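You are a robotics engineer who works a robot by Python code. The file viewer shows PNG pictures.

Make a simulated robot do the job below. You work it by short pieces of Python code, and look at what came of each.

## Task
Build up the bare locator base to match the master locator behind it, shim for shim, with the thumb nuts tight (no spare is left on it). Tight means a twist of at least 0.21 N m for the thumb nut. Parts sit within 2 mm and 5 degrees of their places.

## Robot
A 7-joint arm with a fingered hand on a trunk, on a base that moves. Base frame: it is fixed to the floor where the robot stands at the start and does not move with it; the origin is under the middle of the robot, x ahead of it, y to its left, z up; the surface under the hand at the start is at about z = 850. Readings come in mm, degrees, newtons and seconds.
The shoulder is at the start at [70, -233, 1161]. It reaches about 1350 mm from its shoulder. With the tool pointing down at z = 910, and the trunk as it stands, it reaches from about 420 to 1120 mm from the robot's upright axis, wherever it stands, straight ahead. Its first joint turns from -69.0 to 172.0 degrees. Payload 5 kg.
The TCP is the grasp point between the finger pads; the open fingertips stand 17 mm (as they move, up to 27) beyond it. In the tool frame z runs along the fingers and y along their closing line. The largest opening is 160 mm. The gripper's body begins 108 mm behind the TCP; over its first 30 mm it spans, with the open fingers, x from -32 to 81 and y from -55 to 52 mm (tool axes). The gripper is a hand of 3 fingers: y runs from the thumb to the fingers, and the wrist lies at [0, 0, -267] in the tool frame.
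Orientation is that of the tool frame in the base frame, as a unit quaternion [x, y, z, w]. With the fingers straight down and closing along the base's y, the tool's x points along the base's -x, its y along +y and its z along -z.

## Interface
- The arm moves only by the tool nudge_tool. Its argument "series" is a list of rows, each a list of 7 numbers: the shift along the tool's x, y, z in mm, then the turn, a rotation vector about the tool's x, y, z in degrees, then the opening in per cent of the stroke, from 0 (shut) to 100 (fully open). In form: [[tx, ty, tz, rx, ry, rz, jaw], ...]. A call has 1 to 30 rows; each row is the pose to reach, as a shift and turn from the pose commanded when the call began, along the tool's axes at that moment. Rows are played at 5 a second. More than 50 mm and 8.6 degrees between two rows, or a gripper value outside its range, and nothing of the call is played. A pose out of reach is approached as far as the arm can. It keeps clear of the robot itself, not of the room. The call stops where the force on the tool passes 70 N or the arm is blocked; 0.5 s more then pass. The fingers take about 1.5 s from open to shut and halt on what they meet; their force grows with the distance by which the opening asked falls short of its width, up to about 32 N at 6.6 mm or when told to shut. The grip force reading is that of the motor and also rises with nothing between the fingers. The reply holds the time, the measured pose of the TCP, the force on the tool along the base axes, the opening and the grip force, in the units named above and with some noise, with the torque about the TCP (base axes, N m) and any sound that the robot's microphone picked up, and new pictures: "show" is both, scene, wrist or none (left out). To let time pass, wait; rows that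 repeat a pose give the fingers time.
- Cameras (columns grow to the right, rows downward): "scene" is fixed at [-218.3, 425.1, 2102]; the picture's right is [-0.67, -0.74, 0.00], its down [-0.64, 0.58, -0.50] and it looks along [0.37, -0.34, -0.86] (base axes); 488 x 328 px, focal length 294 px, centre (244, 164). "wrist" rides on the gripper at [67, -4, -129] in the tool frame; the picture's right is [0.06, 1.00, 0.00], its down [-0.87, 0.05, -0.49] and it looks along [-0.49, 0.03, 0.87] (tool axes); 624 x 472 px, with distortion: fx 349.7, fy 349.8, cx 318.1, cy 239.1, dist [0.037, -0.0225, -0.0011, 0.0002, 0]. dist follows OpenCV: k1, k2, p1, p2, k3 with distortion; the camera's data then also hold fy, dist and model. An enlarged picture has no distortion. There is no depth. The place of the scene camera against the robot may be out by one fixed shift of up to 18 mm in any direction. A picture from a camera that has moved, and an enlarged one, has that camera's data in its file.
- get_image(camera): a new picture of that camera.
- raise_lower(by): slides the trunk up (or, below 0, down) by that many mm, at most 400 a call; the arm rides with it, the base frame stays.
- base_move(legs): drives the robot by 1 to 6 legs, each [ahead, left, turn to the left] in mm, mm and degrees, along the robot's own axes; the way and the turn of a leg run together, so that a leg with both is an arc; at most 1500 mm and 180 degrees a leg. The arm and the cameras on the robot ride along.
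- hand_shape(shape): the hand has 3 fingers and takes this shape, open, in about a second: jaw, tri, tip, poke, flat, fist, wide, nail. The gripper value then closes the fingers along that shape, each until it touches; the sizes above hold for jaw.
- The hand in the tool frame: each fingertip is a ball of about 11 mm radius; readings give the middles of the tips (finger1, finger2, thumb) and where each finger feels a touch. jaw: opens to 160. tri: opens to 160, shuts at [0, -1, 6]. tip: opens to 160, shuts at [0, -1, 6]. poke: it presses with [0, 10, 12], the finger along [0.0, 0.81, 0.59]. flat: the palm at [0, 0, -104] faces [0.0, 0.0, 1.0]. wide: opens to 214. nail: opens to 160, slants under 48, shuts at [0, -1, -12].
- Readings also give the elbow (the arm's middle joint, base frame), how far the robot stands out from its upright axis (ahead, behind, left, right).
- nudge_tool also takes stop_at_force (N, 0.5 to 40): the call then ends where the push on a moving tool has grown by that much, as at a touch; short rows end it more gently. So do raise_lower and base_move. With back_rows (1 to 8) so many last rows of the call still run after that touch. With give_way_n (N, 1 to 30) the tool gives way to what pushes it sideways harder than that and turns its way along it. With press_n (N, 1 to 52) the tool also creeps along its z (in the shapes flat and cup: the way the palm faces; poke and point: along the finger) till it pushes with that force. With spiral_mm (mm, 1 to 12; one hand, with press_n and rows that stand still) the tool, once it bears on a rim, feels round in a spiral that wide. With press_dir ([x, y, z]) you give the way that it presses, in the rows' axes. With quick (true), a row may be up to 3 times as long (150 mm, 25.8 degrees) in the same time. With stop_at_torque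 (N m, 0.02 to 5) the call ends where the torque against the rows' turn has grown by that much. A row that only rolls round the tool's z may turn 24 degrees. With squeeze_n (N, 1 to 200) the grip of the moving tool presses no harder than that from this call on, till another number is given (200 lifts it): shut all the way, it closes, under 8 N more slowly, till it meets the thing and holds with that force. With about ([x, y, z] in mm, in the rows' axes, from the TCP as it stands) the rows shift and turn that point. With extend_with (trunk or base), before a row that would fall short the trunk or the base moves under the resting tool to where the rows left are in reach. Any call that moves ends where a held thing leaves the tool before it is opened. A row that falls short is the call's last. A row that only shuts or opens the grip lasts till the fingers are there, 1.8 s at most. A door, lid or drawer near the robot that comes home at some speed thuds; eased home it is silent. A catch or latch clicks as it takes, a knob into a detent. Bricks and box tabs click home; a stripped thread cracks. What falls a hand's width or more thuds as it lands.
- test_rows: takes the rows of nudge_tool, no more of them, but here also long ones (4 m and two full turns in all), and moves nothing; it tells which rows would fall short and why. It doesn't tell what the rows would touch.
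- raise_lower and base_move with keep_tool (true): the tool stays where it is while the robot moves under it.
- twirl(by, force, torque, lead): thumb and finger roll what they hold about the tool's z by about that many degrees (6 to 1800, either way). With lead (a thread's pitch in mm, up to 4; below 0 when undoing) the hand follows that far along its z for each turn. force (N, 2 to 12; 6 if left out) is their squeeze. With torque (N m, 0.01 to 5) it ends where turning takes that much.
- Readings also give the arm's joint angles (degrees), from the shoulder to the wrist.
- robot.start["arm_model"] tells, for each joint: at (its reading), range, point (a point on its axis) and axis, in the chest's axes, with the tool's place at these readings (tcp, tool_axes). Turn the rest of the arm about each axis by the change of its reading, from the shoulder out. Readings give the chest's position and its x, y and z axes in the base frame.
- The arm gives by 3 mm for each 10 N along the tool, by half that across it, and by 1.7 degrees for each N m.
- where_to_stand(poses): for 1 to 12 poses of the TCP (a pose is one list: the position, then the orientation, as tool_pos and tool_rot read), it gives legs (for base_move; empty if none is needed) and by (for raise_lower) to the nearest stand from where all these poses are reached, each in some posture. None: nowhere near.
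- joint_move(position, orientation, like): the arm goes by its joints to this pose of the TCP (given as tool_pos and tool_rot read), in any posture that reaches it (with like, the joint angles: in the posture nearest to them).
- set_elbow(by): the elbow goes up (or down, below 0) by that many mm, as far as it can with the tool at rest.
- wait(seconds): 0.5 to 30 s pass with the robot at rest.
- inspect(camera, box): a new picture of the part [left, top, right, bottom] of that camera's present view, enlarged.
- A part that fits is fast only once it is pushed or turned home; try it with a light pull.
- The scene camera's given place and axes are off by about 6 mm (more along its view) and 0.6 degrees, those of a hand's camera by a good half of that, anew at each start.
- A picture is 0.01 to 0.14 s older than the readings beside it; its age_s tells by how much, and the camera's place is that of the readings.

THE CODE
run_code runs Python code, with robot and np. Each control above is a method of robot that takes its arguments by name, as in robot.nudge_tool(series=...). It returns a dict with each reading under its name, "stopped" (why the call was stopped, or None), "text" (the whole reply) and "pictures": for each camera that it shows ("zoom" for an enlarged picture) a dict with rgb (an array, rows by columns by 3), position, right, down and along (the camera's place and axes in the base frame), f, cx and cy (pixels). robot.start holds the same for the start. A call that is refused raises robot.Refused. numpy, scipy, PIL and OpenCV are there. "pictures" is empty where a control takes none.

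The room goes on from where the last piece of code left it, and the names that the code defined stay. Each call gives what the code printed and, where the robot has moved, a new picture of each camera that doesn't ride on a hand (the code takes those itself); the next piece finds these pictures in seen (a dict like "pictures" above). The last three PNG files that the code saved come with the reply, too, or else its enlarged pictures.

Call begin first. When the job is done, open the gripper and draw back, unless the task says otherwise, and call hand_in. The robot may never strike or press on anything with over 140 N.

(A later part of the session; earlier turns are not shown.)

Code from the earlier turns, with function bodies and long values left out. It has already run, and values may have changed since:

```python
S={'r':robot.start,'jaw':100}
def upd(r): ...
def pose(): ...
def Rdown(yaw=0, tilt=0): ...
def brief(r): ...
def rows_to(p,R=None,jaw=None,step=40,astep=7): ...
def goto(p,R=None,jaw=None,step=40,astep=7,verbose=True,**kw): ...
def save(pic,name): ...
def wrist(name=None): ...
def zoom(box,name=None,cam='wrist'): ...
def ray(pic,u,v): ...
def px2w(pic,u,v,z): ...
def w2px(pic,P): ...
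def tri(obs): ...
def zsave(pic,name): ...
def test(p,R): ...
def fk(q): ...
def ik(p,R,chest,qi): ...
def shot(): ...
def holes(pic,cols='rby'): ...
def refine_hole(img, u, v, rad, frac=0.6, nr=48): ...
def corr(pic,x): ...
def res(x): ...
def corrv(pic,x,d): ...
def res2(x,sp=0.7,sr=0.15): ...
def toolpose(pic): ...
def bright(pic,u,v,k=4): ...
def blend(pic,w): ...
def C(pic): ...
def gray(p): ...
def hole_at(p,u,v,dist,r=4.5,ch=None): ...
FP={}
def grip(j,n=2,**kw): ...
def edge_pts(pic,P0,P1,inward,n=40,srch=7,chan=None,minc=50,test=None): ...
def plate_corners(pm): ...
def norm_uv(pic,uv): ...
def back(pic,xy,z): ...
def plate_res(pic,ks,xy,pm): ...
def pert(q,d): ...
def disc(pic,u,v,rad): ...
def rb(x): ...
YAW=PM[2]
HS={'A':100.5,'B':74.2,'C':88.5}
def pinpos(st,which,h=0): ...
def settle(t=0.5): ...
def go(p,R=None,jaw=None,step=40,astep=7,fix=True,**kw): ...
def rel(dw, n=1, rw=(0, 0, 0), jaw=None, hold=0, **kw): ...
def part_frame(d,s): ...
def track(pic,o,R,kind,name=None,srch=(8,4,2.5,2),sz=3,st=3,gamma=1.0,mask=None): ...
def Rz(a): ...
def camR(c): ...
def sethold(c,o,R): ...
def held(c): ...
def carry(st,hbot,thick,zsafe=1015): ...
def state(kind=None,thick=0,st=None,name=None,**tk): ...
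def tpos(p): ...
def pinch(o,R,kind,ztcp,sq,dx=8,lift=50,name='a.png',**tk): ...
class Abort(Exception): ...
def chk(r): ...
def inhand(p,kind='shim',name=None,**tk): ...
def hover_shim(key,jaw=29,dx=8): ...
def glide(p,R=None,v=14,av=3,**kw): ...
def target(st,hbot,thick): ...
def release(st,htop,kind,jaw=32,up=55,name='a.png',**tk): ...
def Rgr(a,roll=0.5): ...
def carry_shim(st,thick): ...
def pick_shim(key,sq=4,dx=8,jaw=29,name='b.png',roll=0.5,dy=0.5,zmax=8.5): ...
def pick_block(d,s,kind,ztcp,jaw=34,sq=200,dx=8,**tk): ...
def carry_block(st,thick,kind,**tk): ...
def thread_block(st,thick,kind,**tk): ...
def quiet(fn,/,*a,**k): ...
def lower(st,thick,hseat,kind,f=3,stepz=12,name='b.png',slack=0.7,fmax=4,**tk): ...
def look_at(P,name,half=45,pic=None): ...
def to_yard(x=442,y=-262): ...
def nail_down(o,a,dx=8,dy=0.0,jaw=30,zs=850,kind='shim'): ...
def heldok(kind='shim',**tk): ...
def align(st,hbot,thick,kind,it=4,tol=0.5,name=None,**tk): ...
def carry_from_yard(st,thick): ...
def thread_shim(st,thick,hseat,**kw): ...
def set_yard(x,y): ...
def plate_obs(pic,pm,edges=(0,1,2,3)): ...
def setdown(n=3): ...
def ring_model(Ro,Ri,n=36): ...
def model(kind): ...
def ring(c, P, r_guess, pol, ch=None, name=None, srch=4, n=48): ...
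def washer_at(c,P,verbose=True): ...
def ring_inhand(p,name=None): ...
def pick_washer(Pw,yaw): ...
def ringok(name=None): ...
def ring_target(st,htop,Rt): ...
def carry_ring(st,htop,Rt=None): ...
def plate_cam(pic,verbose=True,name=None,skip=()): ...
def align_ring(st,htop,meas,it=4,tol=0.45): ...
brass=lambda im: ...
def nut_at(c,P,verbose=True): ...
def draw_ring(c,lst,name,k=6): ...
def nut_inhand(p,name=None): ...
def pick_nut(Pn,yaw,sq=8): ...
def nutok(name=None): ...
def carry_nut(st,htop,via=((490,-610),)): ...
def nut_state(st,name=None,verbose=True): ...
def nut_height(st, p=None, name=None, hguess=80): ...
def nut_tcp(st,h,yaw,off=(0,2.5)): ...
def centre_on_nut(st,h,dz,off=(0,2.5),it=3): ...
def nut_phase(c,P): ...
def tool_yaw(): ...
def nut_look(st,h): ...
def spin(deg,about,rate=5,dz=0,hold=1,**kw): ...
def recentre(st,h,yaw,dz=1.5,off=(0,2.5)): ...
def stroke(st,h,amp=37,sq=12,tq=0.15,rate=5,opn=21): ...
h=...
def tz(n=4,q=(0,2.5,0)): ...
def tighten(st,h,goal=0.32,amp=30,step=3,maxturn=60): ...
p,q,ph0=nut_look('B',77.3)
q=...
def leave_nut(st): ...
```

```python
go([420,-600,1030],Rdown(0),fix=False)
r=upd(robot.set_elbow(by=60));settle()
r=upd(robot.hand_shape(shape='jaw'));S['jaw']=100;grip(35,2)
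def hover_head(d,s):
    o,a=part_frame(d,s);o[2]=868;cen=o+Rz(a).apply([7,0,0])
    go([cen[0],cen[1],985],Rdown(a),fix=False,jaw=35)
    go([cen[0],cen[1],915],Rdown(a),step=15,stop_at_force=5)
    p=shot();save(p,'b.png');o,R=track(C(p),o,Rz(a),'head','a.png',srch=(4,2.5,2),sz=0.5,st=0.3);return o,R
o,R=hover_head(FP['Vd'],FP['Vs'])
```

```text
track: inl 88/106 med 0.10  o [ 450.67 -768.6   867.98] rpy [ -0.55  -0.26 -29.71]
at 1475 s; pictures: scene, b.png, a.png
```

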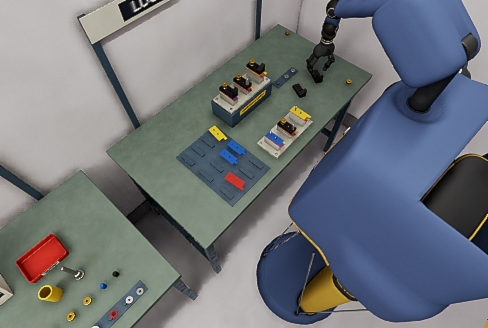

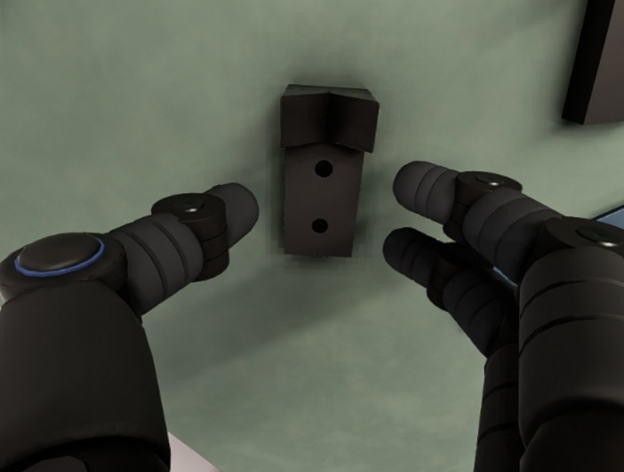

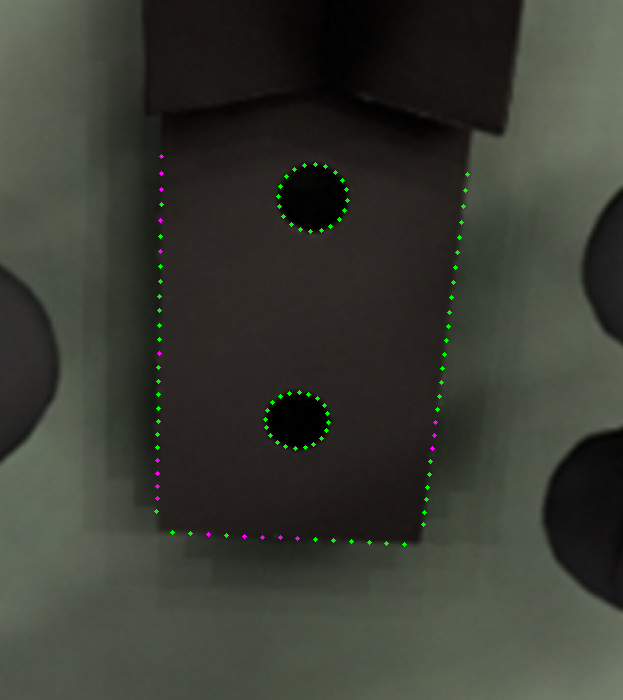

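```python
def grab_head(o,R,dx=6):
    tk=dict(srch=(4,2.5,2),sz=1,st=0.5)
    a=R.as_euler('xyz',degrees=True)[2];cen=o+Rz(a).apply([dx,0.3,0])
    r=go([cen[0],cen[1],888],Rdown(a),stop_at_force=5,step=12)
    p1=shot();o,R=track(C(p1),o,Rz(a),'head',**tk)
    tgt=o+Rz(a).apply([dx,0.3,0]);tgt[2]=869.7;d=tgt-tpos(p1);print(d)
    r=rel(d,n=7,stop_at_force=4);chk(r)
    p1=shot();c=C(p1);o1,R1=track(c,o,Rz(a),'head',**tk);brief(S['r']);sethold(c,o1,R1);q,rr=inhand(p1,'head',**tk)
    assert abs(q[1])<3 and q[2]<4.5
    r=grip(0,n=3,squeeze_n=200);brief(r)
    r=rel([0,0,25],n=5);chk(r);p=shot();brief(S['r']);q,rr=inhand(p,'head','a.png',srch=(6,3,2,2),sz=1,st=1.5);save(p,'b.png')
grab_head(o,R)
```

```text
track: inl 95/106 med 0.10  o [ 450.6  -768.64  867.38] rpy [ -0.32  -0.41 -29.62]
[  0.61   0.01 -18.5 ]
track: inl 89/106 med 0.11  o [ 450.44 -768.43  869.09] rpy [ -0.41   0.3  -29.64]
t 1481.2 pos [456.4, -772.8, 870.2] rot [0.257, 0.967, -0.001, 0.0] F [0.2, 0.4, -0.1] T [0.0, 0.01, 0.0] open 55.4 gf 0.0 stop None
track: inl 89/106 med 0.10  o [ 450.42 -768.42  869.13] rpy [ -0.51   0.32 -29.64]
    in tool: top centre [-1.33  0.64  1.01] rpy [-0.49  0.35  0.11] tips [[15.2, 37.4, 5.7], [-15.1, 38.9, 6.5], [0.5, -39.8, 5.2]] touch None open 55.4 gf 0.0
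t 1483.5 pos [454.9, -771.0, 868.1] rot [0.257, 0.967, 0.0, 0.0] F [0.7, -0.3, -2.8] T [0.01, 0.03, -0.03] open 36.4 gf 32.4 stop None
t 1485.5 pos [456.0, -772.6, 896.2] rot [0.257, 0.967, -0.001, 0.0] F [-0.1, -0.8, -5.6] T [-0.01, -0.03, -0.02] open 36.4 gf 32.0 stop None
track: inl 90/106 med 0.11  o [ 451.53 -768.31  894.26] rpy [ -0.47  -0.82 -29.63]
    in tool: top centre [-1.99  1.49  1.77] rpy [-0.38 -0.77  0.06] tips [[14.5, 28.3, 5.9], [-15.3, 28.3, 5.7], [0.6, -27.8, 3.7]] touch [[14.9, 21.2, 5.7], [-14.5, 20.9, 6.3], [0.5, -18.7, 4.2]] open 36.4 gf 32.0
at 1485 s; pictures: scene, a.png, b.png
```

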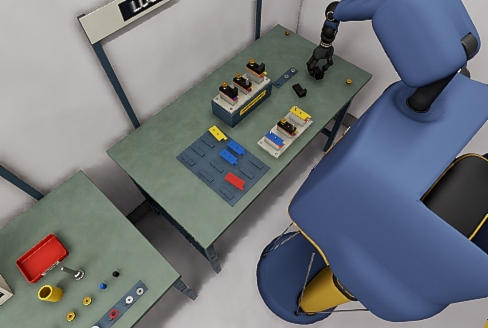

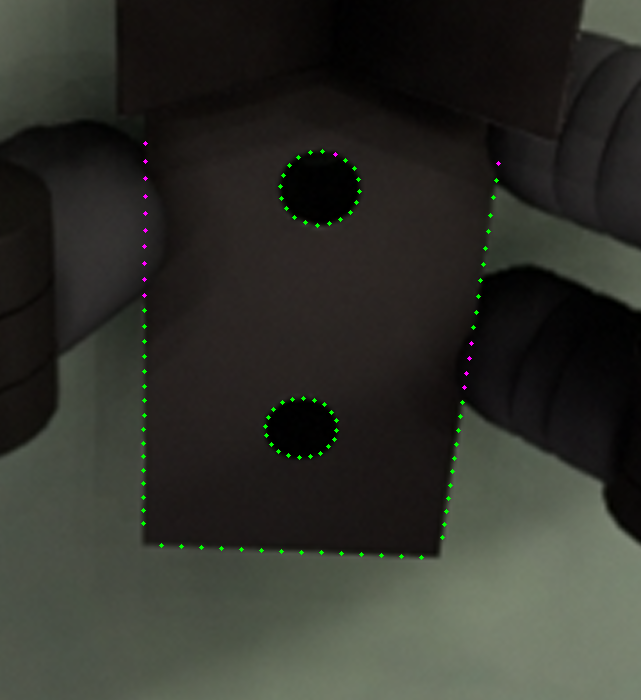

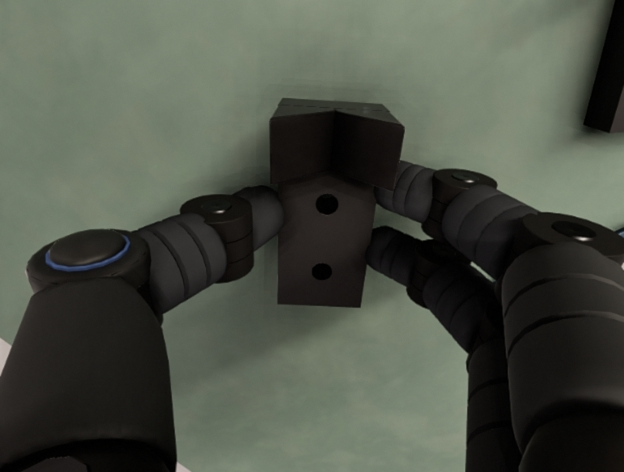

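```python
def carry_head(st):
    p0=pose()[0];tk=dict(srch=(5,3,2),sz=1,st=1)
    glide([p0[0],p0[1],935],v=10)
    pt,Rt=target(st,HS[st]+6,18)
    glide([440,-540,938],Rt,v=14,av=3);q,rr=heldok('head',**tk);assert q[2]<4
    glide([432,pt[1]+10,pt[2]+12],Rt,v=16);q,rr=heldok('head',**tk);assert q[2]<4
    pt,Rt=target(st,HS[st]+6,18)
    glide(pt+[0,0,10],Rt,v=12,stop_at_force=8)
    glide(pt,Rt,v=5,stop_at_force=5);heldok('head',**tk)
quiet(carry_head,'C')
p=shot();c=plate_cam(p);o,R=track(c,*held(c),'head','a.png',srch=(3,2,2),sz=1,st=1);save(p,'b.png')
```

```text
in tool: top centre [-1.94  1.11  1.86] rpy [-0.05 -1.09  0.09]
    in tool: top centre [-1.87  1.1   1.82] rpy [-0.18 -1.24  0.1 ]
    in tool: top centre [-1.94  0.89  2.29] rpy [ 0.64 -1.25  0.08]
plate: inl [33 18  7  0] of 60 corr [-0.23  1.43 -0.04  0.04  0.02  0.1 ] [('Bd', array([-0.2, -0. ]))]
track: inl 91/106 med 0.11  o [ 286.07 -241.94  976.55] rpy [ 0.78 -0.41  4.7 ]
at 1510 s; pictures: scene, a.png, b.png
```

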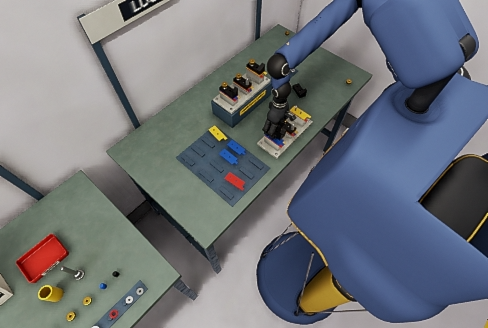

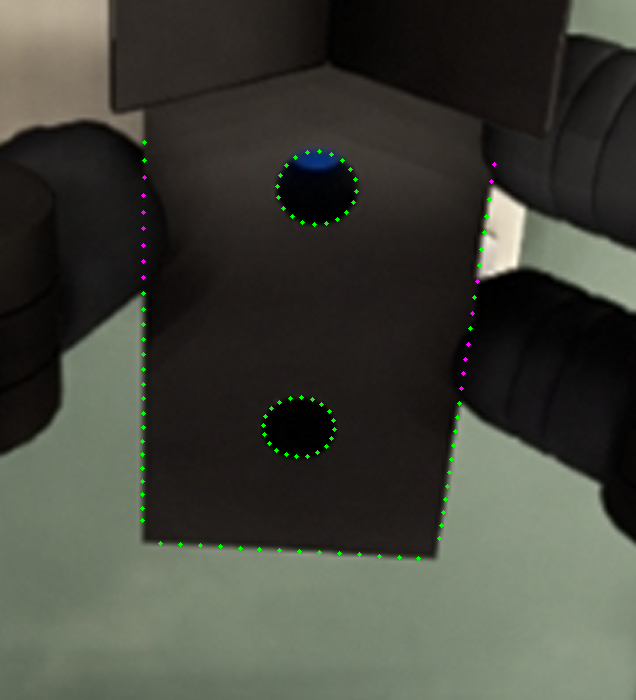

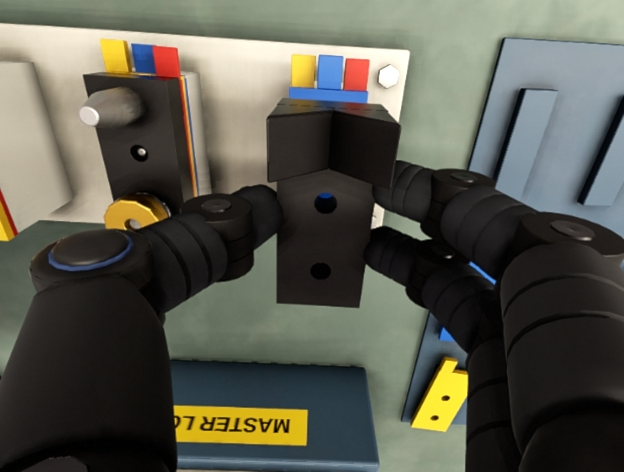

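```python
quiet(thread_block,'C',18,'head')
left=quiet(lower,'C',18,53.3,'head',f=8,stepz=12,fmax=0)
assert left<2
setdown()
quiet(release,'C',71.3,'head',jaw=30,up=70,name='c.png',sz=1,st=0.5)
```

```text
err [ 0.07 -0.17 -2.73] rot [-0.85  0.34  0.27]
  err [-0.64  0.01  0.74] rot [ 0.19  0.17 -0.19]
  err [-0.28 -0.71  0.01] rot [-0.18 -0.24 -0.18]
  err [-0.79  0.57 -0.46] rot [-0.04  0.17  0.32]
  err [ 0.7   0.27 -0.04] rot [-0.    0.12 -0.17]
t 1517.3 pos [292.3, -243.4, 968.0] rot [-0.045, 0.999, -0.006, -0.01] F [0.2, -0.6, -5.3] T [-0.01, -0.01, -0.02] open 34.2 gf 32.0 stop None
   part in station frame [ -0.25  -0.19 100.37] bottom 82.4 F [0.3, -0.1, -5.6] T [0.0, -0.04, 0.02]
   off [-0.24 -0.16] left 29.2 F [0.1, 0.8, -5.8] open 34.2
   off [-0.05 -0.21] left 17.4 F [1.6, 0.0, -6.1] open 34.2
   off [-0.05  0.41] left 4.8 F [1.6, -0.1, -4.7] open 34.2
   off [-0.07  0.2 ] left -0.3 F [2.3, -0.6, -6.5] open 34.2
[292.5, -242.3, 939.4] [-0.4, 1.0, -3.3]
[292.9, -243.0, 936.8] [2.1, 2.8, -0.1]
Traceback (most recent call last):
  File "code105", line 6, in <module>
    quiet(release,'C',71.3,'head',jaw=30,up=70,name='c.png',sz=1,st=0.5)
    ~~~~~^^^^^^^^^^^^^^^^^^^^^^^^^^^^^^^^^^^^^^^^^^^^^^^^^^^^^^^^^^^^^^^
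  File "code52", line 5, in quiet
    with contextlib.redirect_stdout(buf): return fn(*a,**k)
                                                 ~~^^^^^^^^
TypeError: release() got multiple values for argument 'st'
at 1526 s; pictures: scene, a.png, b.png
```

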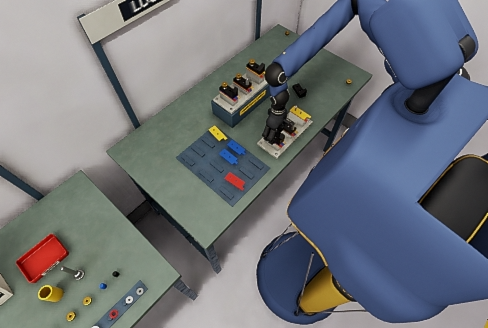

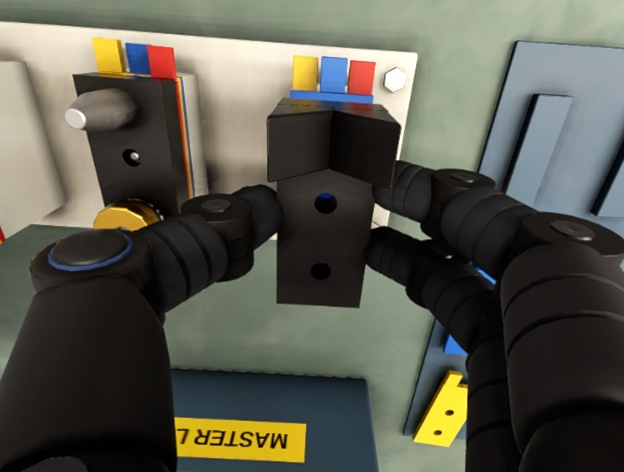

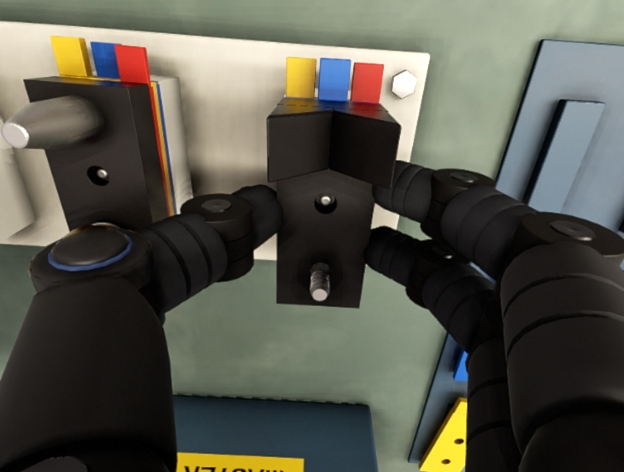

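```python
quiet(release,'C',71.3,'head',jaw=31,up=70,name='c.png',sz=1)
go([430,-560,1020],Rdown(0),fix=False)
o,R=hover_head(FP['Wd'],FP['Ws'])
```

```text
seated at [-0.22 -0.58 70.17] expected 71.3
track: inl 95/106 med 0.11  o [ 443.19 -611.13  867.53] rpy [ -0.19  -0.15 -20.69]
at 1542 s; pictures: scene, c.png, b.png, a.png
```

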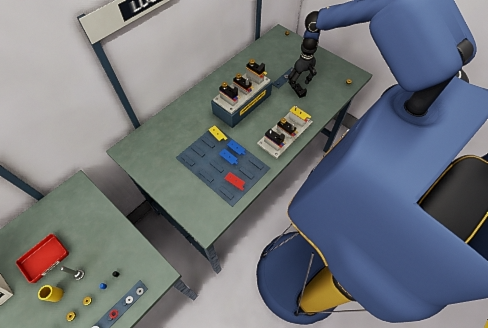

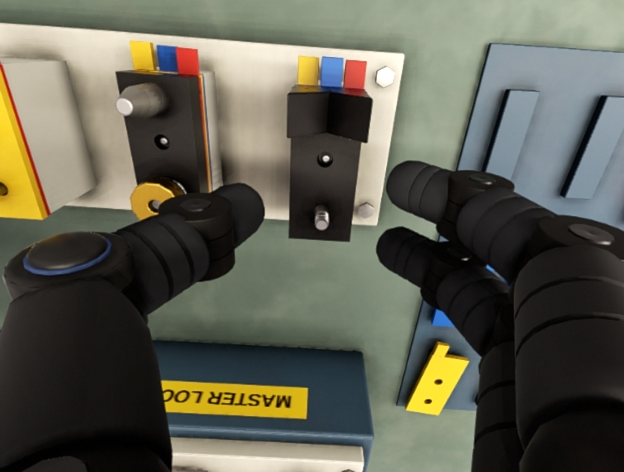

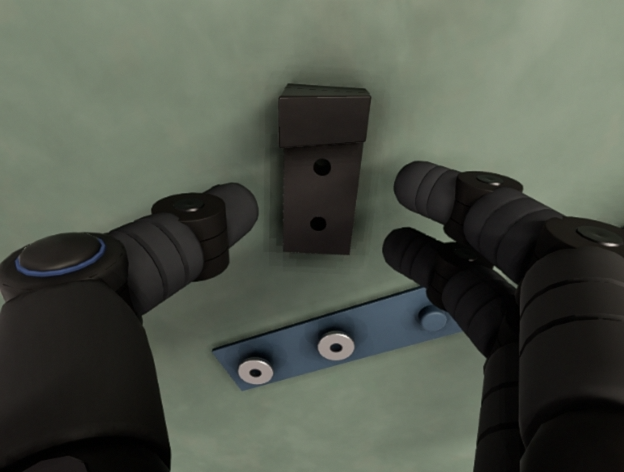

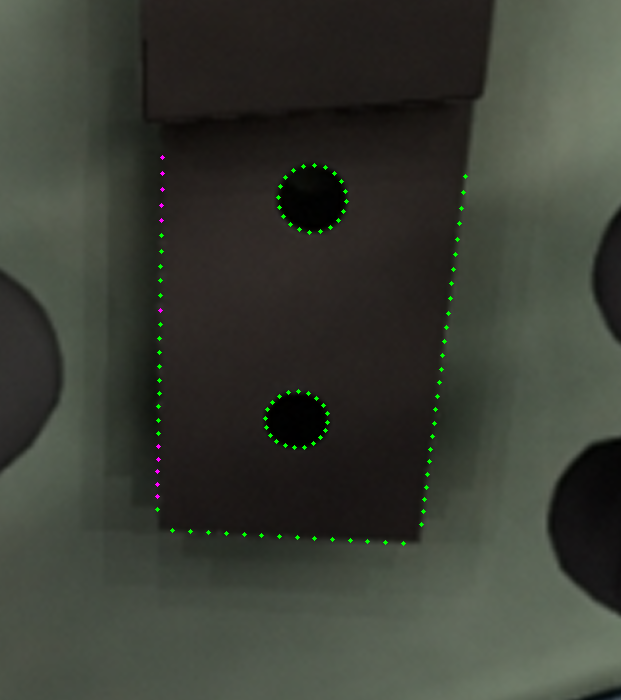

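```python
quiet(grab_head,o,R,5)
quiet(carry_head,'A')
p=shot();c=plate_cam(p);o,R=track(c,*held(c),'head','a.png',srch=(3,2,2),sz=1,st=1);save(p,'b.png')
```

```text
[ -0.38   0.12 -17.53]
t 1548.2 pos [448.4, -611.5, 868.6] rot [0.178, 0.984, -0.001, 0.0] F [0.4, 0.5, 1.5] T [0.01, -0.01, 0.01] open 55.4 gf 0.1 stop None
    in tool: top centre [-2.71 -0.81 -0.16] rpy [-0.61  0.2  -0.05]
t 1549.5 pos [448.2, -612.0, 868.1] rot [0.178, 0.984, -0.001, 0.0] F [0.3, -1.1, 0.5] T [-0.01, -0.05, 0.02] open 35.8 gf 31.9 stop None
t 1551.5 pos [449.3, -611.3, 894.4] rot [0.178, 0.984, -0.001, 0.001] F [1.0, 0.1, -6.5] T [-0.01, -0.02, 0.01] open 35.6 gf 32.5 stop None
    in tool: top centre [-3.27  0.67  0.73] rpy [-0.71 -0.7  -0.05]
    in tool: top centre [-3.38  0.59  0.79] rpy [-0.59 -0.62 -0.02]
    in tool: top centre [-3.42  0.53  1.04] rpy [-0.29 -0.88 -0.09]
    in tool: top centre [-3.51  0.48  0.97] rpy [-0.25 -0.63 -0.07]
plate: inl [32  0  1 25] of 59 corr [ 0.51  0.13 -0.54  0.02  0.01  0.07] [('Bd', array([-0.7,  0.1]))]
track: inl 87/106 med 0.10  o [ 304.2  -442.55  989.16] rpy [0.39 0.45 5.09]
at 1570 s; pictures: scene, a.png, b.png
```

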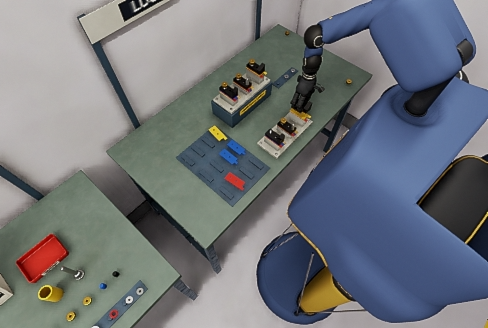

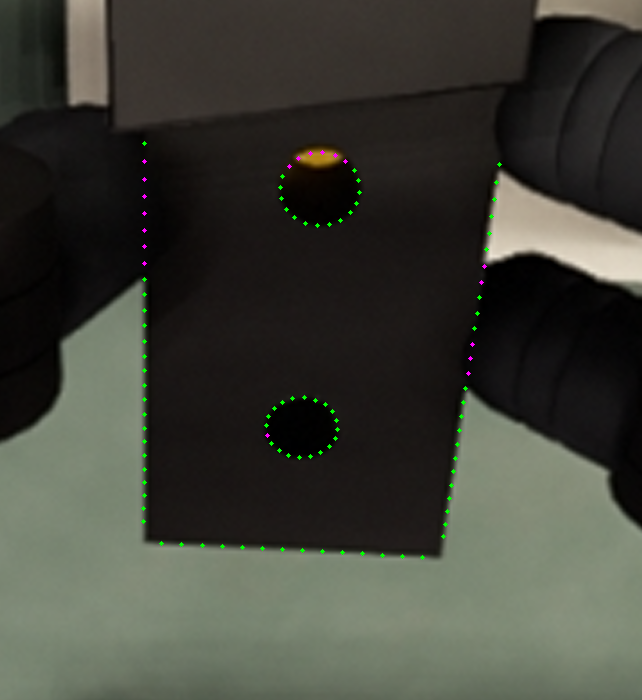

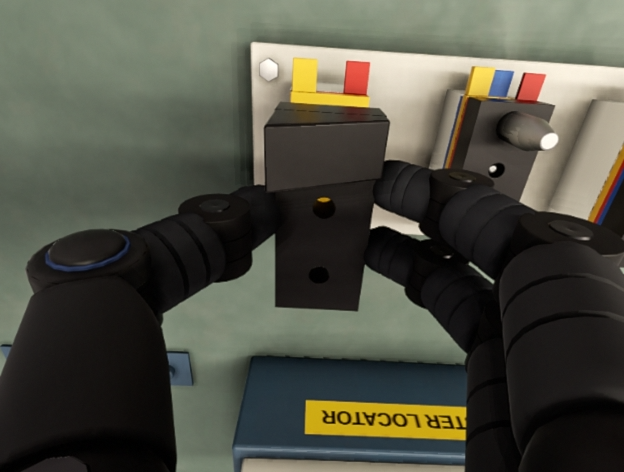

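```python
quiet(thread_block,'A',18,'head')
left=quiet(lower,'A',18,65,'head',f=8,stepz=12,fmax=0)
assert left<2
setdown()
quiet(release,'A',83,'head',jaw=31,up=70,name='c.png',sz=1)
def fetch_washer(key):
    Pw=FP[key].copy();Pw[2]=866.5;tg=Pw-Rdown(90).apply([0,2,0])
    go([480,-620,1020],Rdown(45),fix=False,jaw=24)
    go([tg[0],tg[1],960],Rgr(90,0.8),fix=False)
    go([tg[0],tg[1],890],Rgr(90,0.8),step=15,stop_at_force=4)
    pick_washer(Pw,90)
fetch_washer('w2')
```

```text
err [-0.4   1.17 -2.67] rot [-0.2  -0.51 -0.13]
  err [0.14 0.35 0.96] rot [0.43 0.17 0.37]
t 1573.7 pos [306.5, -441.1, 978.1] rot [-0.039, 0.999, -0.002, -0.002] F [2.4, 0.4, -6.0] T [-0.01, -0.08, 0.03] open 34.9 gf 32.5 stop None
   part in station frame [ -0.16  -0.06 112.08] bottom 94.1 F [2.0, 0.0, -5.4] T [0.02, -0.09, -0.02]
   off [ 0.13 -0.17] left 29.3 F [2.7, 0.5, -5.4] open 34.9
   off [0.29 0.33] left 17.2 F [2.3, 0.1, -5.1] open 35.1
   off [0.33 0.06] left 6.1 F [2.3, 0.7, -5.6] open 35.1
!! stopped in row 3: the force on the tool changed by as much as was asked; the commanded pose now lies on the row's line, as far along as the tool got []
   off [0.41 0.18] left -0.8 F [2.7, 0.1, -4.0] open 35.2
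[305.8, -440.3, 946.9] [1.6, -0.9, 1.5]
seated at [-0.03 -0.36 82.2 ] expected 83
  washer outer (array([ 573.23, -639.2 ,  866.5 ]), np.float64(12.805475487935842), 38) hole (array([ 573.36, -638.92,  866.5 ]), np.float64(4.397298450557437), 48)
  off [-1.83 -0.57 -4.34]
  washer outer (array([ 572.95, -638.64,  866.5 ]), np.float64(12.716836306988824), 37) hole (array([ 572.98, -638.52,  866.5 ]), np.float64(4.4120582538412725), 48)
  off [ 0.03  0.15 -0.75]
t 1603.5 pos [574.2, -640.7, 873.2] rot [0.708, -0.707, -0.003, 0.005] F [-0.3, -0.8, 3.9] T [0.02, -0.12, -0.04] open 25.5 gf 0.0 stop None
[None, None, [-0.6, -28.1, 19.1]]
  in tool [-1.09  1.75  6.63] outer [-1.08  1.77  6.63] R 12.60 r 4.42 40 48 open 25.8 touch [None, None, [-0.2, -28.5, 18.9]]
Traceback (most recent call last):
  File "code108", line 13, in <module>
    fetch_washer('w2')
    ~~~~~~~~~~~~^^^^^^
  File "code108", line 12, in fetch_washer
    pick_washer(Pw,90)
    ~~~~~~~~~~~^^^^^^^
  File "code85", line 18, in pick_washer
    if tpos(p)[2]>873: raise Abort('not down')
                       ^^^^^^^^^^^^^^^^^^^^^^^
Abort: not down
at 1604 s; pictures: scene, a.png, b.png, c.png
```

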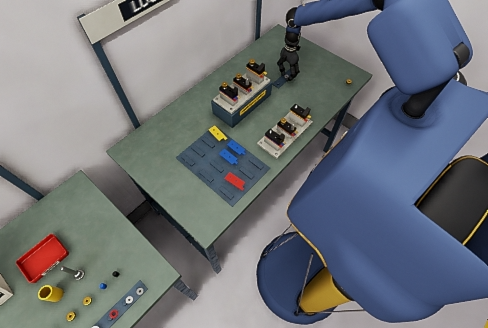

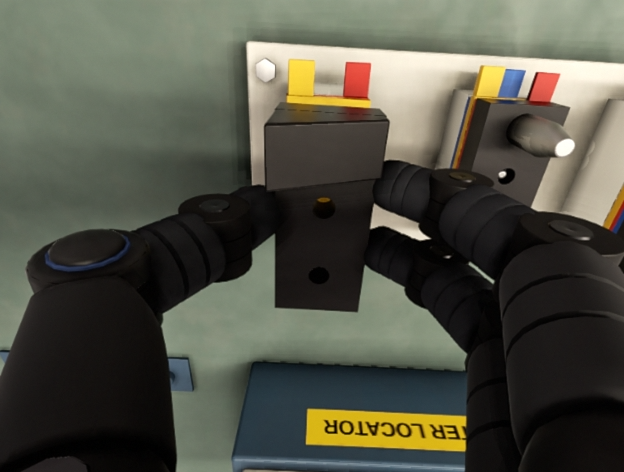

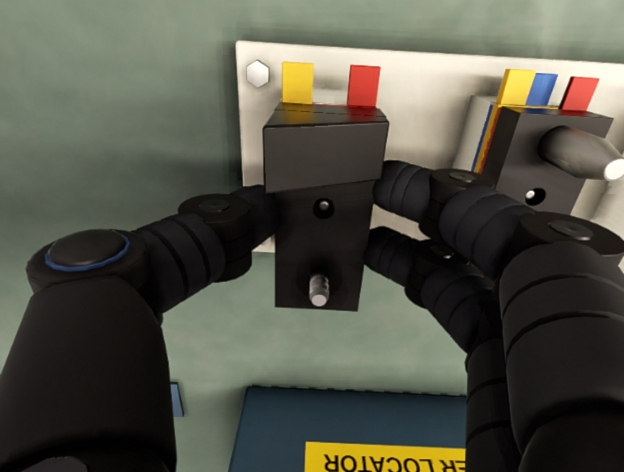

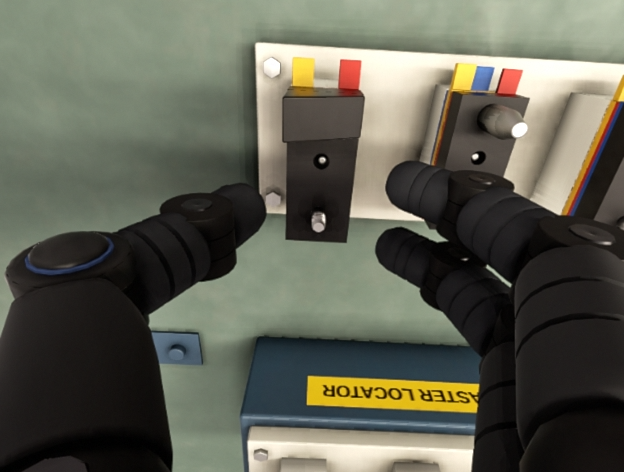

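```python
r=rel([0,0,0],n=2,rw=Rz(90).apply([-0.8,0,0]),press_n=2);brief(r);print(r.get('touch'))
p=shot();c=C(p);a_,b_=washer_at(c,[573,-638.6,866.5]);sethold(c,b_[0],Rz(0));ring_inhand(p)
r=grip(0,n=3,squeeze_n=4);brief(r);print(r['fingertips'])
ring_inhand(shot())
r=rel([0,0,6],n=3);chk(r);p=shot();ring_inhand(p,'a.png')
```

```text
t 1604.7 pos [574.1, -640.3, 872.0] rot [0.708, -0.706, 0.001, -0.002] F [-0.3, 0.2, 2.2] T [0.01, -0.04, -0.01] open 26.3 gf 0.1 stop None
[None, None, [0.9, -28.3, 18.6]]
  washer outer (array([ 573.51, -639.53,  866.5 ]), np.float64(12.631597147906556), 39) hole (array([ 573.54, -639.5 ,  866.5 ]), np.float64(4.405275768150752), 48)
  in tool [-0.21  1.3   6.2 ] outer [-0.19  1.33  6.2 ] R 12.63 r 4.40 39 48 open 26.3 touch [None, None, [0.9, -29.3, 19.1]]
t 1606.4 pos [574.4, -639.9, 872.3] rot [0.708, -0.706, 0.0, -0.001] F [0.1, 0.7, 0.9] T [0.0, 0.04, 0.08] open 19.9 gf 4.3 stop None
[[15.1, 16.8, 4.5], [-14.2, 23.1, 6.5], [0.2, -22.1, 5.1]]
  in tool [-1.4   1.84  6.2 ] outer [-1.45  1.89  6.2 ] R 12.56 r 4.42 34 48 open 19.9 touch [None, [-21.1, 22.4, 19.1], [-1.1, -14.1, 10.9]]
!! stopped in row 3: the held thing left the tool; the commanded pose is now the measured one []
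Traceback (most recent call last):
  File "code109", line 6, in <module>
    r=rel([0,0,6],n=3);chk(r);p=shot();ring_inhand(p,'a.png')
                       ~~~^^^
  File "code36", line 5, in chk
    if r['stopped'] and 'left the tool' in r['stopped']: raise Abort('dropped')
                                                         ^^^^^^^^^^^^^^^^^^^^^^
Abort: dropped
at 1608 s; pictures: scene
```

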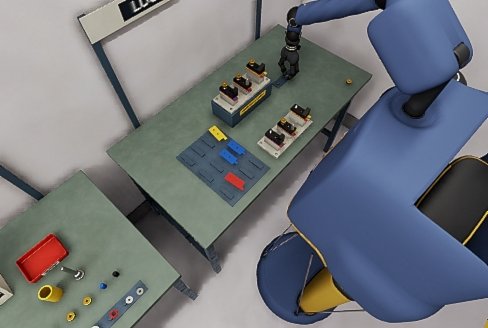

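```python
brief(S['r']);print(S['r']['fingertips'],S['r'].get('touch'))
p=wrist('b.png');save(zoom([240,140,410,290]),'a.png')
```

```text
t 1608.2 pos [574.3, -640.1, 878.8] rot [0.708, -0.706, 0.0, -0.001] F [-0.5, 0.3, 1.1] T [0.01, 0.01, -0.01] open 8.1 gf 0.0 stop stopped in row 3: the held thing left the tool; the commanded pose is now the measured one
[[15.5, 15.9, 6.1], [-14.9, 16.4, 7.1], [-0.2, -14.6, 4.7]] [[8.9, 13.6, 19.3], None, None]
at 1608 s; pictures: b.png, a.png
```

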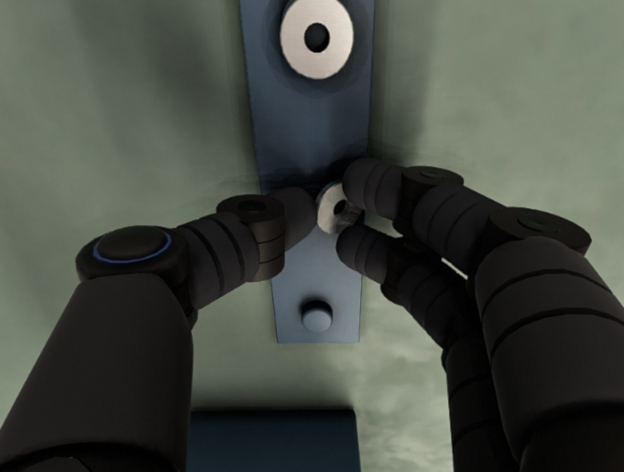

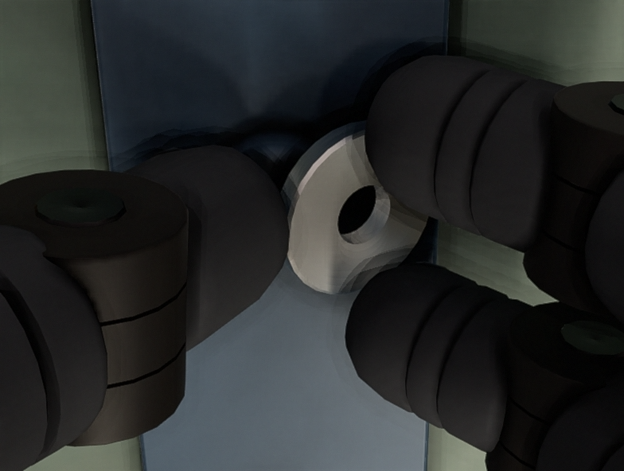

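```python
S['jaw']=8
r=rel([0,0,12],n=4,jaw=8);r=rel([0,0,20],n=3,jaw=30);grip(30,2)
p=shot();pw1=p;save(p,'b.png');save(look_at([566,-640,860],None,28,p),'a.png')
go([560,-640,915],Rdown(20,0),fix=False,step=15)
p=shot();pw2=p;save(look_at([566,-640,860],None,28,p),'c.png')
```

```text
at 1615 s; pictures: scene, b.png, a.png, c.png
```

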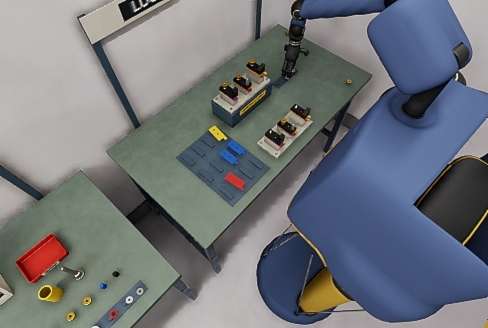

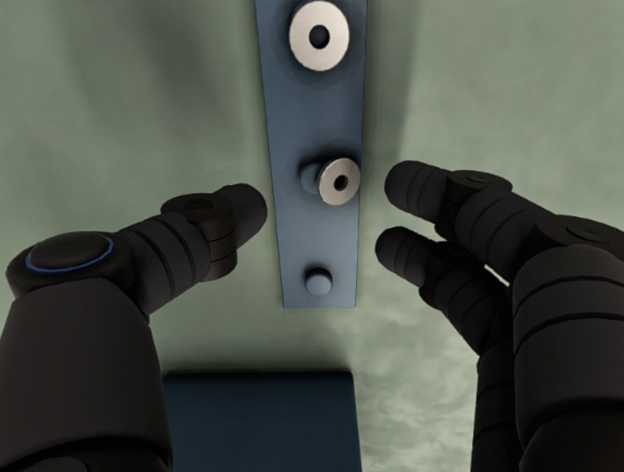

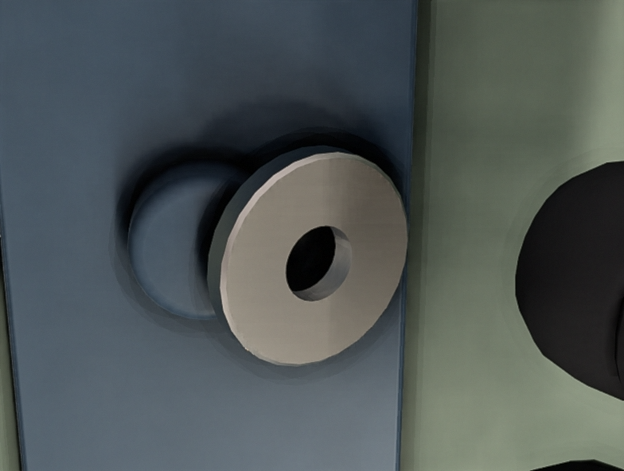

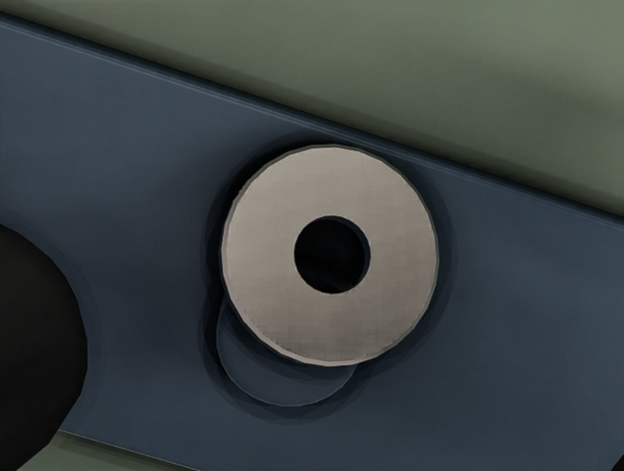

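```python
def zc(z,p):
    # corrected camera for an enlarged picture z taken at the pose of picture p
    c=C(p);q=dict(z);q.pop('dist',None);q['fy']=z['f']
    for k in ('position','right','down','along'): q[k]=c[k]
    return q
z2=look_at([566,-640,860],None,28,pw2);u,v=w2px(C(pw2),[566,-640,860])[0]
o2=(zc(z2,pw2),332,254)
Pc,e=tri([(C(pw1),341,183),o2]);print(Pc,e)
print('post',px2w(zc(z2,pw2),287,340,862.5), 'raised edge',px2w(C(pw1),321,182,872))
go([575,-640,925],Rgr(90,0),fix=False,jaw=35,step=15);grip(35,2)
print(S['r']['fingertips'])
```

```text
[ 565.52 -637.98  864.09] [0.22, 0.22]
post [ 578.58 -638.04  862.5 ] raised edge [ 576.26 -640.97  872.  ]
[[15.1, 38.0, 5.7], [-14.7, 39.0, 7.2], [0.1, -40.1, 5.2]]
at 1619 s; pictures: scene, 2106_zoom.png
```

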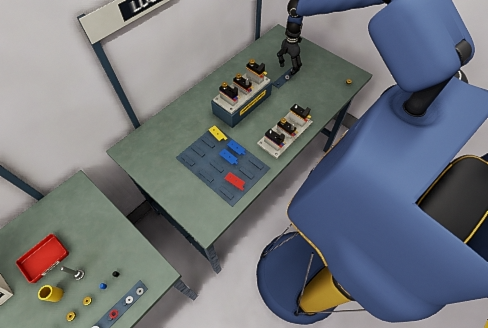

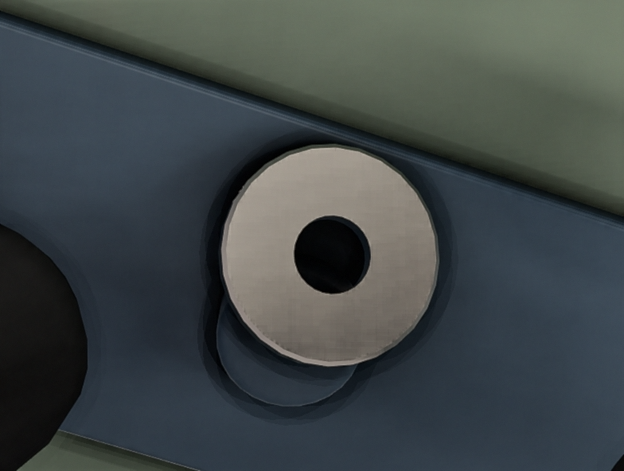

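```python
go([556,-639,895],Rgr(90,0),step=10,stop_at_force=3)
go([556,-639,882.7],Rgr(90,0),step=4,stop_at_force=2);brief(S['r'])
save(zoom([180,120,420,300]),'a.png')
r=rel([-18,0,0],n=12,stop_at_force=3);brief(r);settle();save(zoom([180,120,420,300]),'b.png')
if not r['stopped']:
    r=rel([-15,0,0],n=10,stop_at_force=3);brief(r);settle();save(zoom([180,120,420,300]),'c.png')
```

```text
t 1624.8 pos [556.0, -638.1, 881.8] rot [0.708, -0.707, 0.0, 0.0] F [-0.3, 0.0, 0.2] T [0.0, -0.02, -0.01] open 55.4 gf 0.0 stop None
t 1627.7 pos [538.7, -638.1, 880.1] rot [0.708, -0.707, 0.0, 0.0] F [1.2, -0.6, -0.3] T [-0.03, 0.01, -0.02] open 54.9 gf 0.1 stop None
t 1630.5 pos [522.8, -638.0, 880.6] rot [0.708, -0.707, 0.0, -0.001] F [0.8, 0.1, -0.4] T [0.0, 0.01, -0.02] open 54.9 gf 0.1 stop None
at 1631 s; pictures: scene, a.png, b.png, c.png
```

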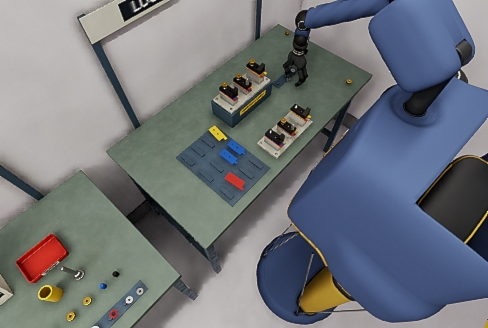

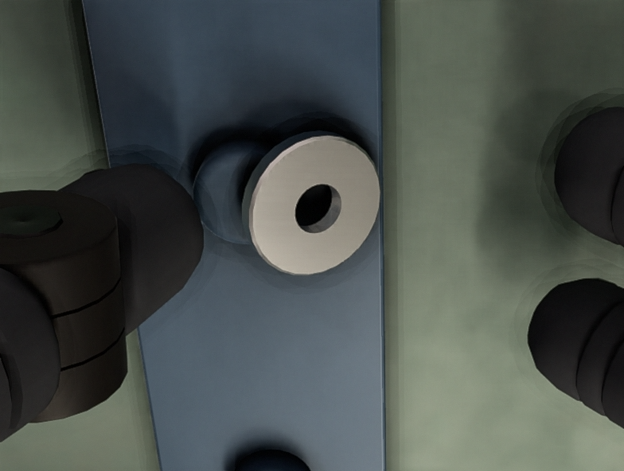

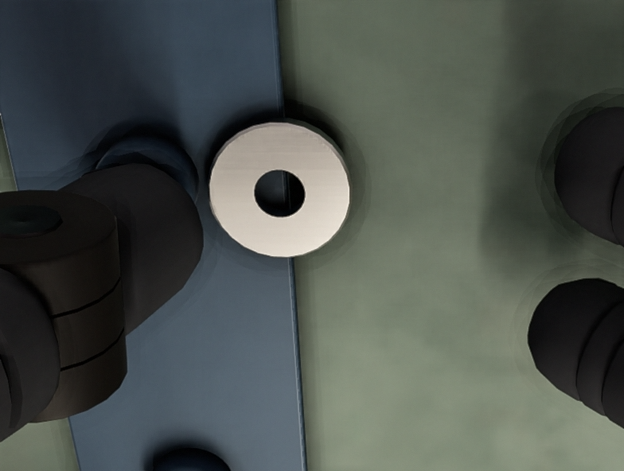

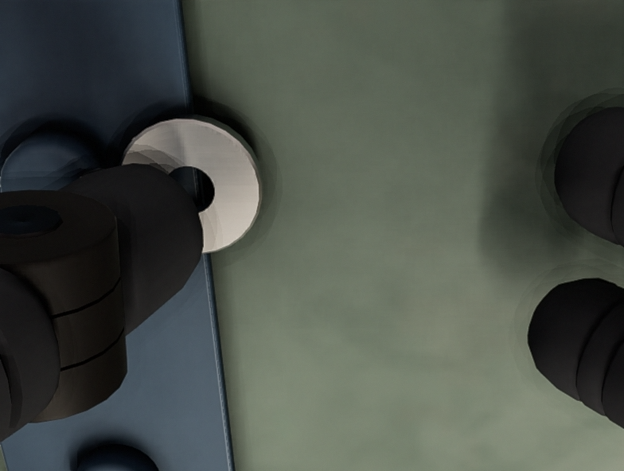

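```python
r=rel([-8,0,0],n=3);r=rel([0,0,-8],n=8,stop_at_force=1.5);brief(r);print(r.get('touch'))
r=upd(robot.nudge_tool(series=[[0,0,0,0,0,0,S['jaw']]]*4,press_n=2.5));brief(r);print(r.get('touch'))
r=rel([-12,0,0],n=10,press_n=2.5);brief(r);print(r.get('touch'));settle();save(zoom([180,120,420,300]),'a.png')
```

```text
t 1634.0 pos [514.4, -640.7, 876.1] rot [0.708, -0.707, 0.0, -0.001] F [0.4, 0.1, -0.1] T [0.03, -0.05, -0.01] open 55.8 gf 0.0 stop stopped in row 8: the force on the tool changed by as much as was asked; the commanded pose now lies on the row's line, as far along as the tool got
None
t 1635.3 pos [514.1, -640.9, 875.6] rot [0.708, -0.706, 0.001, -0.001] F [-1.3, 0.6, 2.5] T [-0.02, -0.12, 0.01] open 56.0 gf 0.1 stop None
[None, None, [1.2, -44.4, 17.5]]
t 1637.8 pos [502.5, -640.0, 874.5] rot [0.708, -0.706, 0.001, -0.001] F [-1.0, 0.1, 2.4] T [0.05, -0.08, -0.03] open 54.5 gf 0.1 stop None
[None, None, [-2.9, -44.0, 19.2]]
at 1638 s; pictures: scene, a.png
```

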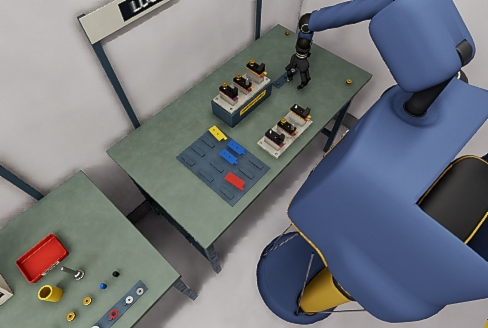

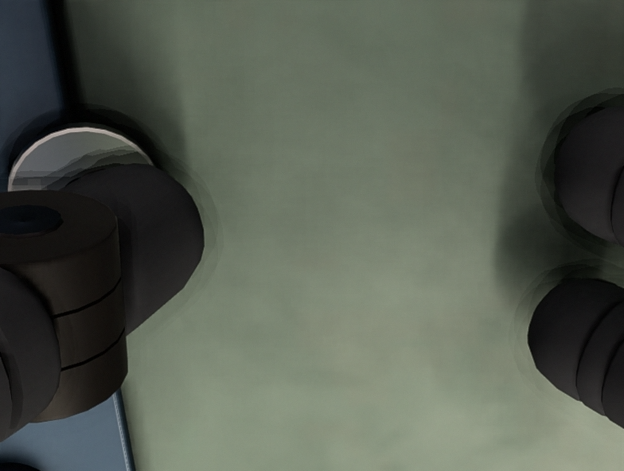

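```python
r=rel([0,0,12],n=4);r=rel([35,0,0],n=4);p=shot();save(zoom([180,120,420,300]),'a.png')
a_,b_=washer_at(C(p),[552,-641,856]);print(px2w(C(p),300,200,856))
```

```text
washer outer (array([ 551.26, -639.14,  856.  ]), np.float64(12.689904410986232), 13) hole (array([ 551.08, -638.85,  856.  ]), np.float64(4.432893579284653), 36)
[ 547.64 -636.04  856.  ]
at 1641 s; pictures: scene, a.png
```

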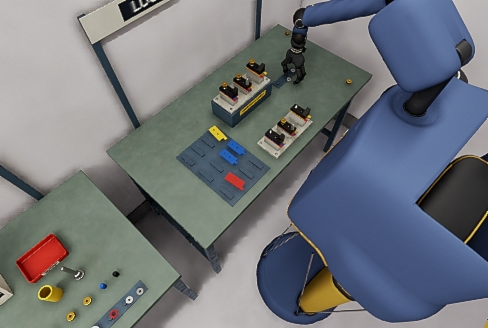

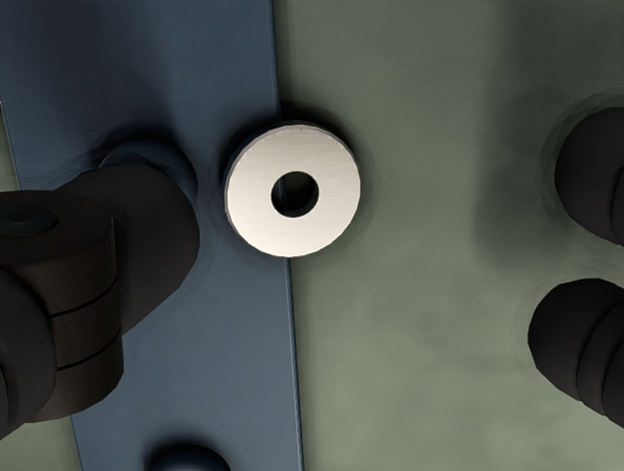

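```python
Pw=np.array([551.1,-638.9,0]);az=np.radians(52);u=np.array([np.cos(az),np.sin(az),0]);R=Rgr(142,0)
st0=Pw+u*(13+11.5-40)
go([st0[0],st0[1],900],R,fix=False,step=15);go([st0[0],st0[1],880],R,step=6,stop_at_force=2)
r=rel([0,0,-7],n=7,stop_at_force=1.5);brief(r)
r=upd(robot.nudge_tool(series=[[0,0,0,0,0,0,S['jaw']]]*5,press_n=2));brief(r);print(r.get('touch'));save(zoom([150,120,420,320]),'a.png')
r=rel(-u*20,n=14,press_n=2);brief(r);print(r.get('touch'));settle();save(zoom([150,120,420,320]),'b.png')
```

```text
t 1648.7 pos [542.5, -652.2, 874.3] rot [0.946, -0.323, 0.003, 0.0] F [0.7, -0.7, 1.1] T [-0.01, 0.03, 0.0] open 55.6 gf 0.0 stop None
t 1649.8 pos [542.2, -652.7, 872.6] rot [0.947, -0.322, 0.003, -0.001] F [-0.1, 0.0, 1.6] T [0.11, -0.01, 0.02] open 55.5 gf 0.0 stop None
[None, None, [-4.3, -44.4, 18.2]]
t 1653.1 pos [531.3, -666.2, 872.5] rot [0.946, -0.323, 0.004, -0.001] F [0.6, -0.8, 2.9] T [0.06, -0.05, -0.04] open 55.1 gf 0.1 stop None
[None, None, [-2.5, -43.4, 17.6]]
at 1654 s; pictures: scene, a.png, b.png
```

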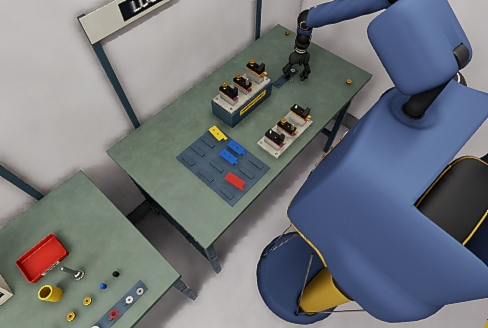

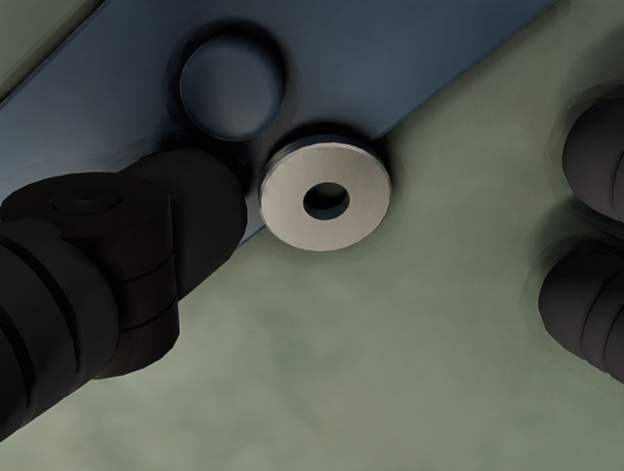

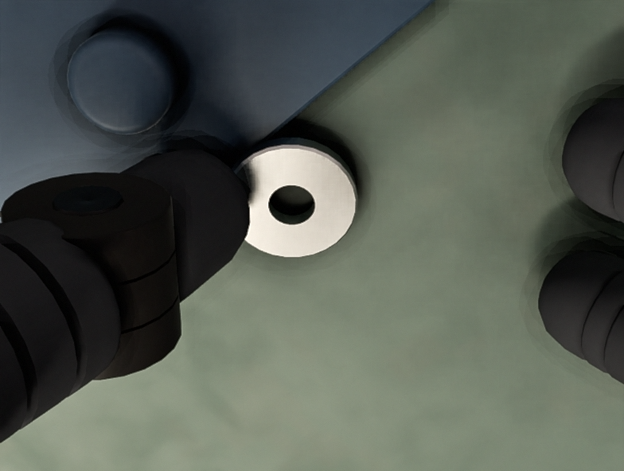

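```python
p=shot();a_,b_=washer_at(C(p),px2w(C(p),150+292*270/624*1.0,120+204*200/472,854.2));print(S['r']['tool_pos'])
r=rel(-u*14,n=14,press_n=2);brief(r);print(r.get('touch'));settle()
r=rel(-u*18+[-3,0,0],n=14,press_n=2);brief(r);print(r.get('touch'));settle();save(zoom([150,120,420,320]),'a.png')
r=rel(u*4+[0,0,35],n=5);p=shot();save(p,'b.png')
```

```text
washer outer (array([ 541.48, -647.67,  854.2 ]), np.float64(12.118783178607853), 31) hole (array([ 541.34, -646.84,  854.2 ]), np.float64(4.331617027808002), 41)
[531.2, -666.2, 872.4]
t 1657.5 pos [522.2, -679.2, 872.9] rot [0.946, -0.323, 0.003, 0.0] F [-0.4, -0.5, 0.3] T [0.05, -0.02, 0.0] open 56.1 gf 0.0 stop None
None
t 1661.3 pos [507.9, -691.9, 870.5] rot [0.946, -0.323, 0.005, 0.0] F [0.2, 0.6, 2.1] T [0.01, -0.05, -0.02] open 54.7 gf 0.1 stop None
[None, None, [-0.2, -38.8, 17.3]]
at 1664 s; pictures: scene, a.png, b.png
```

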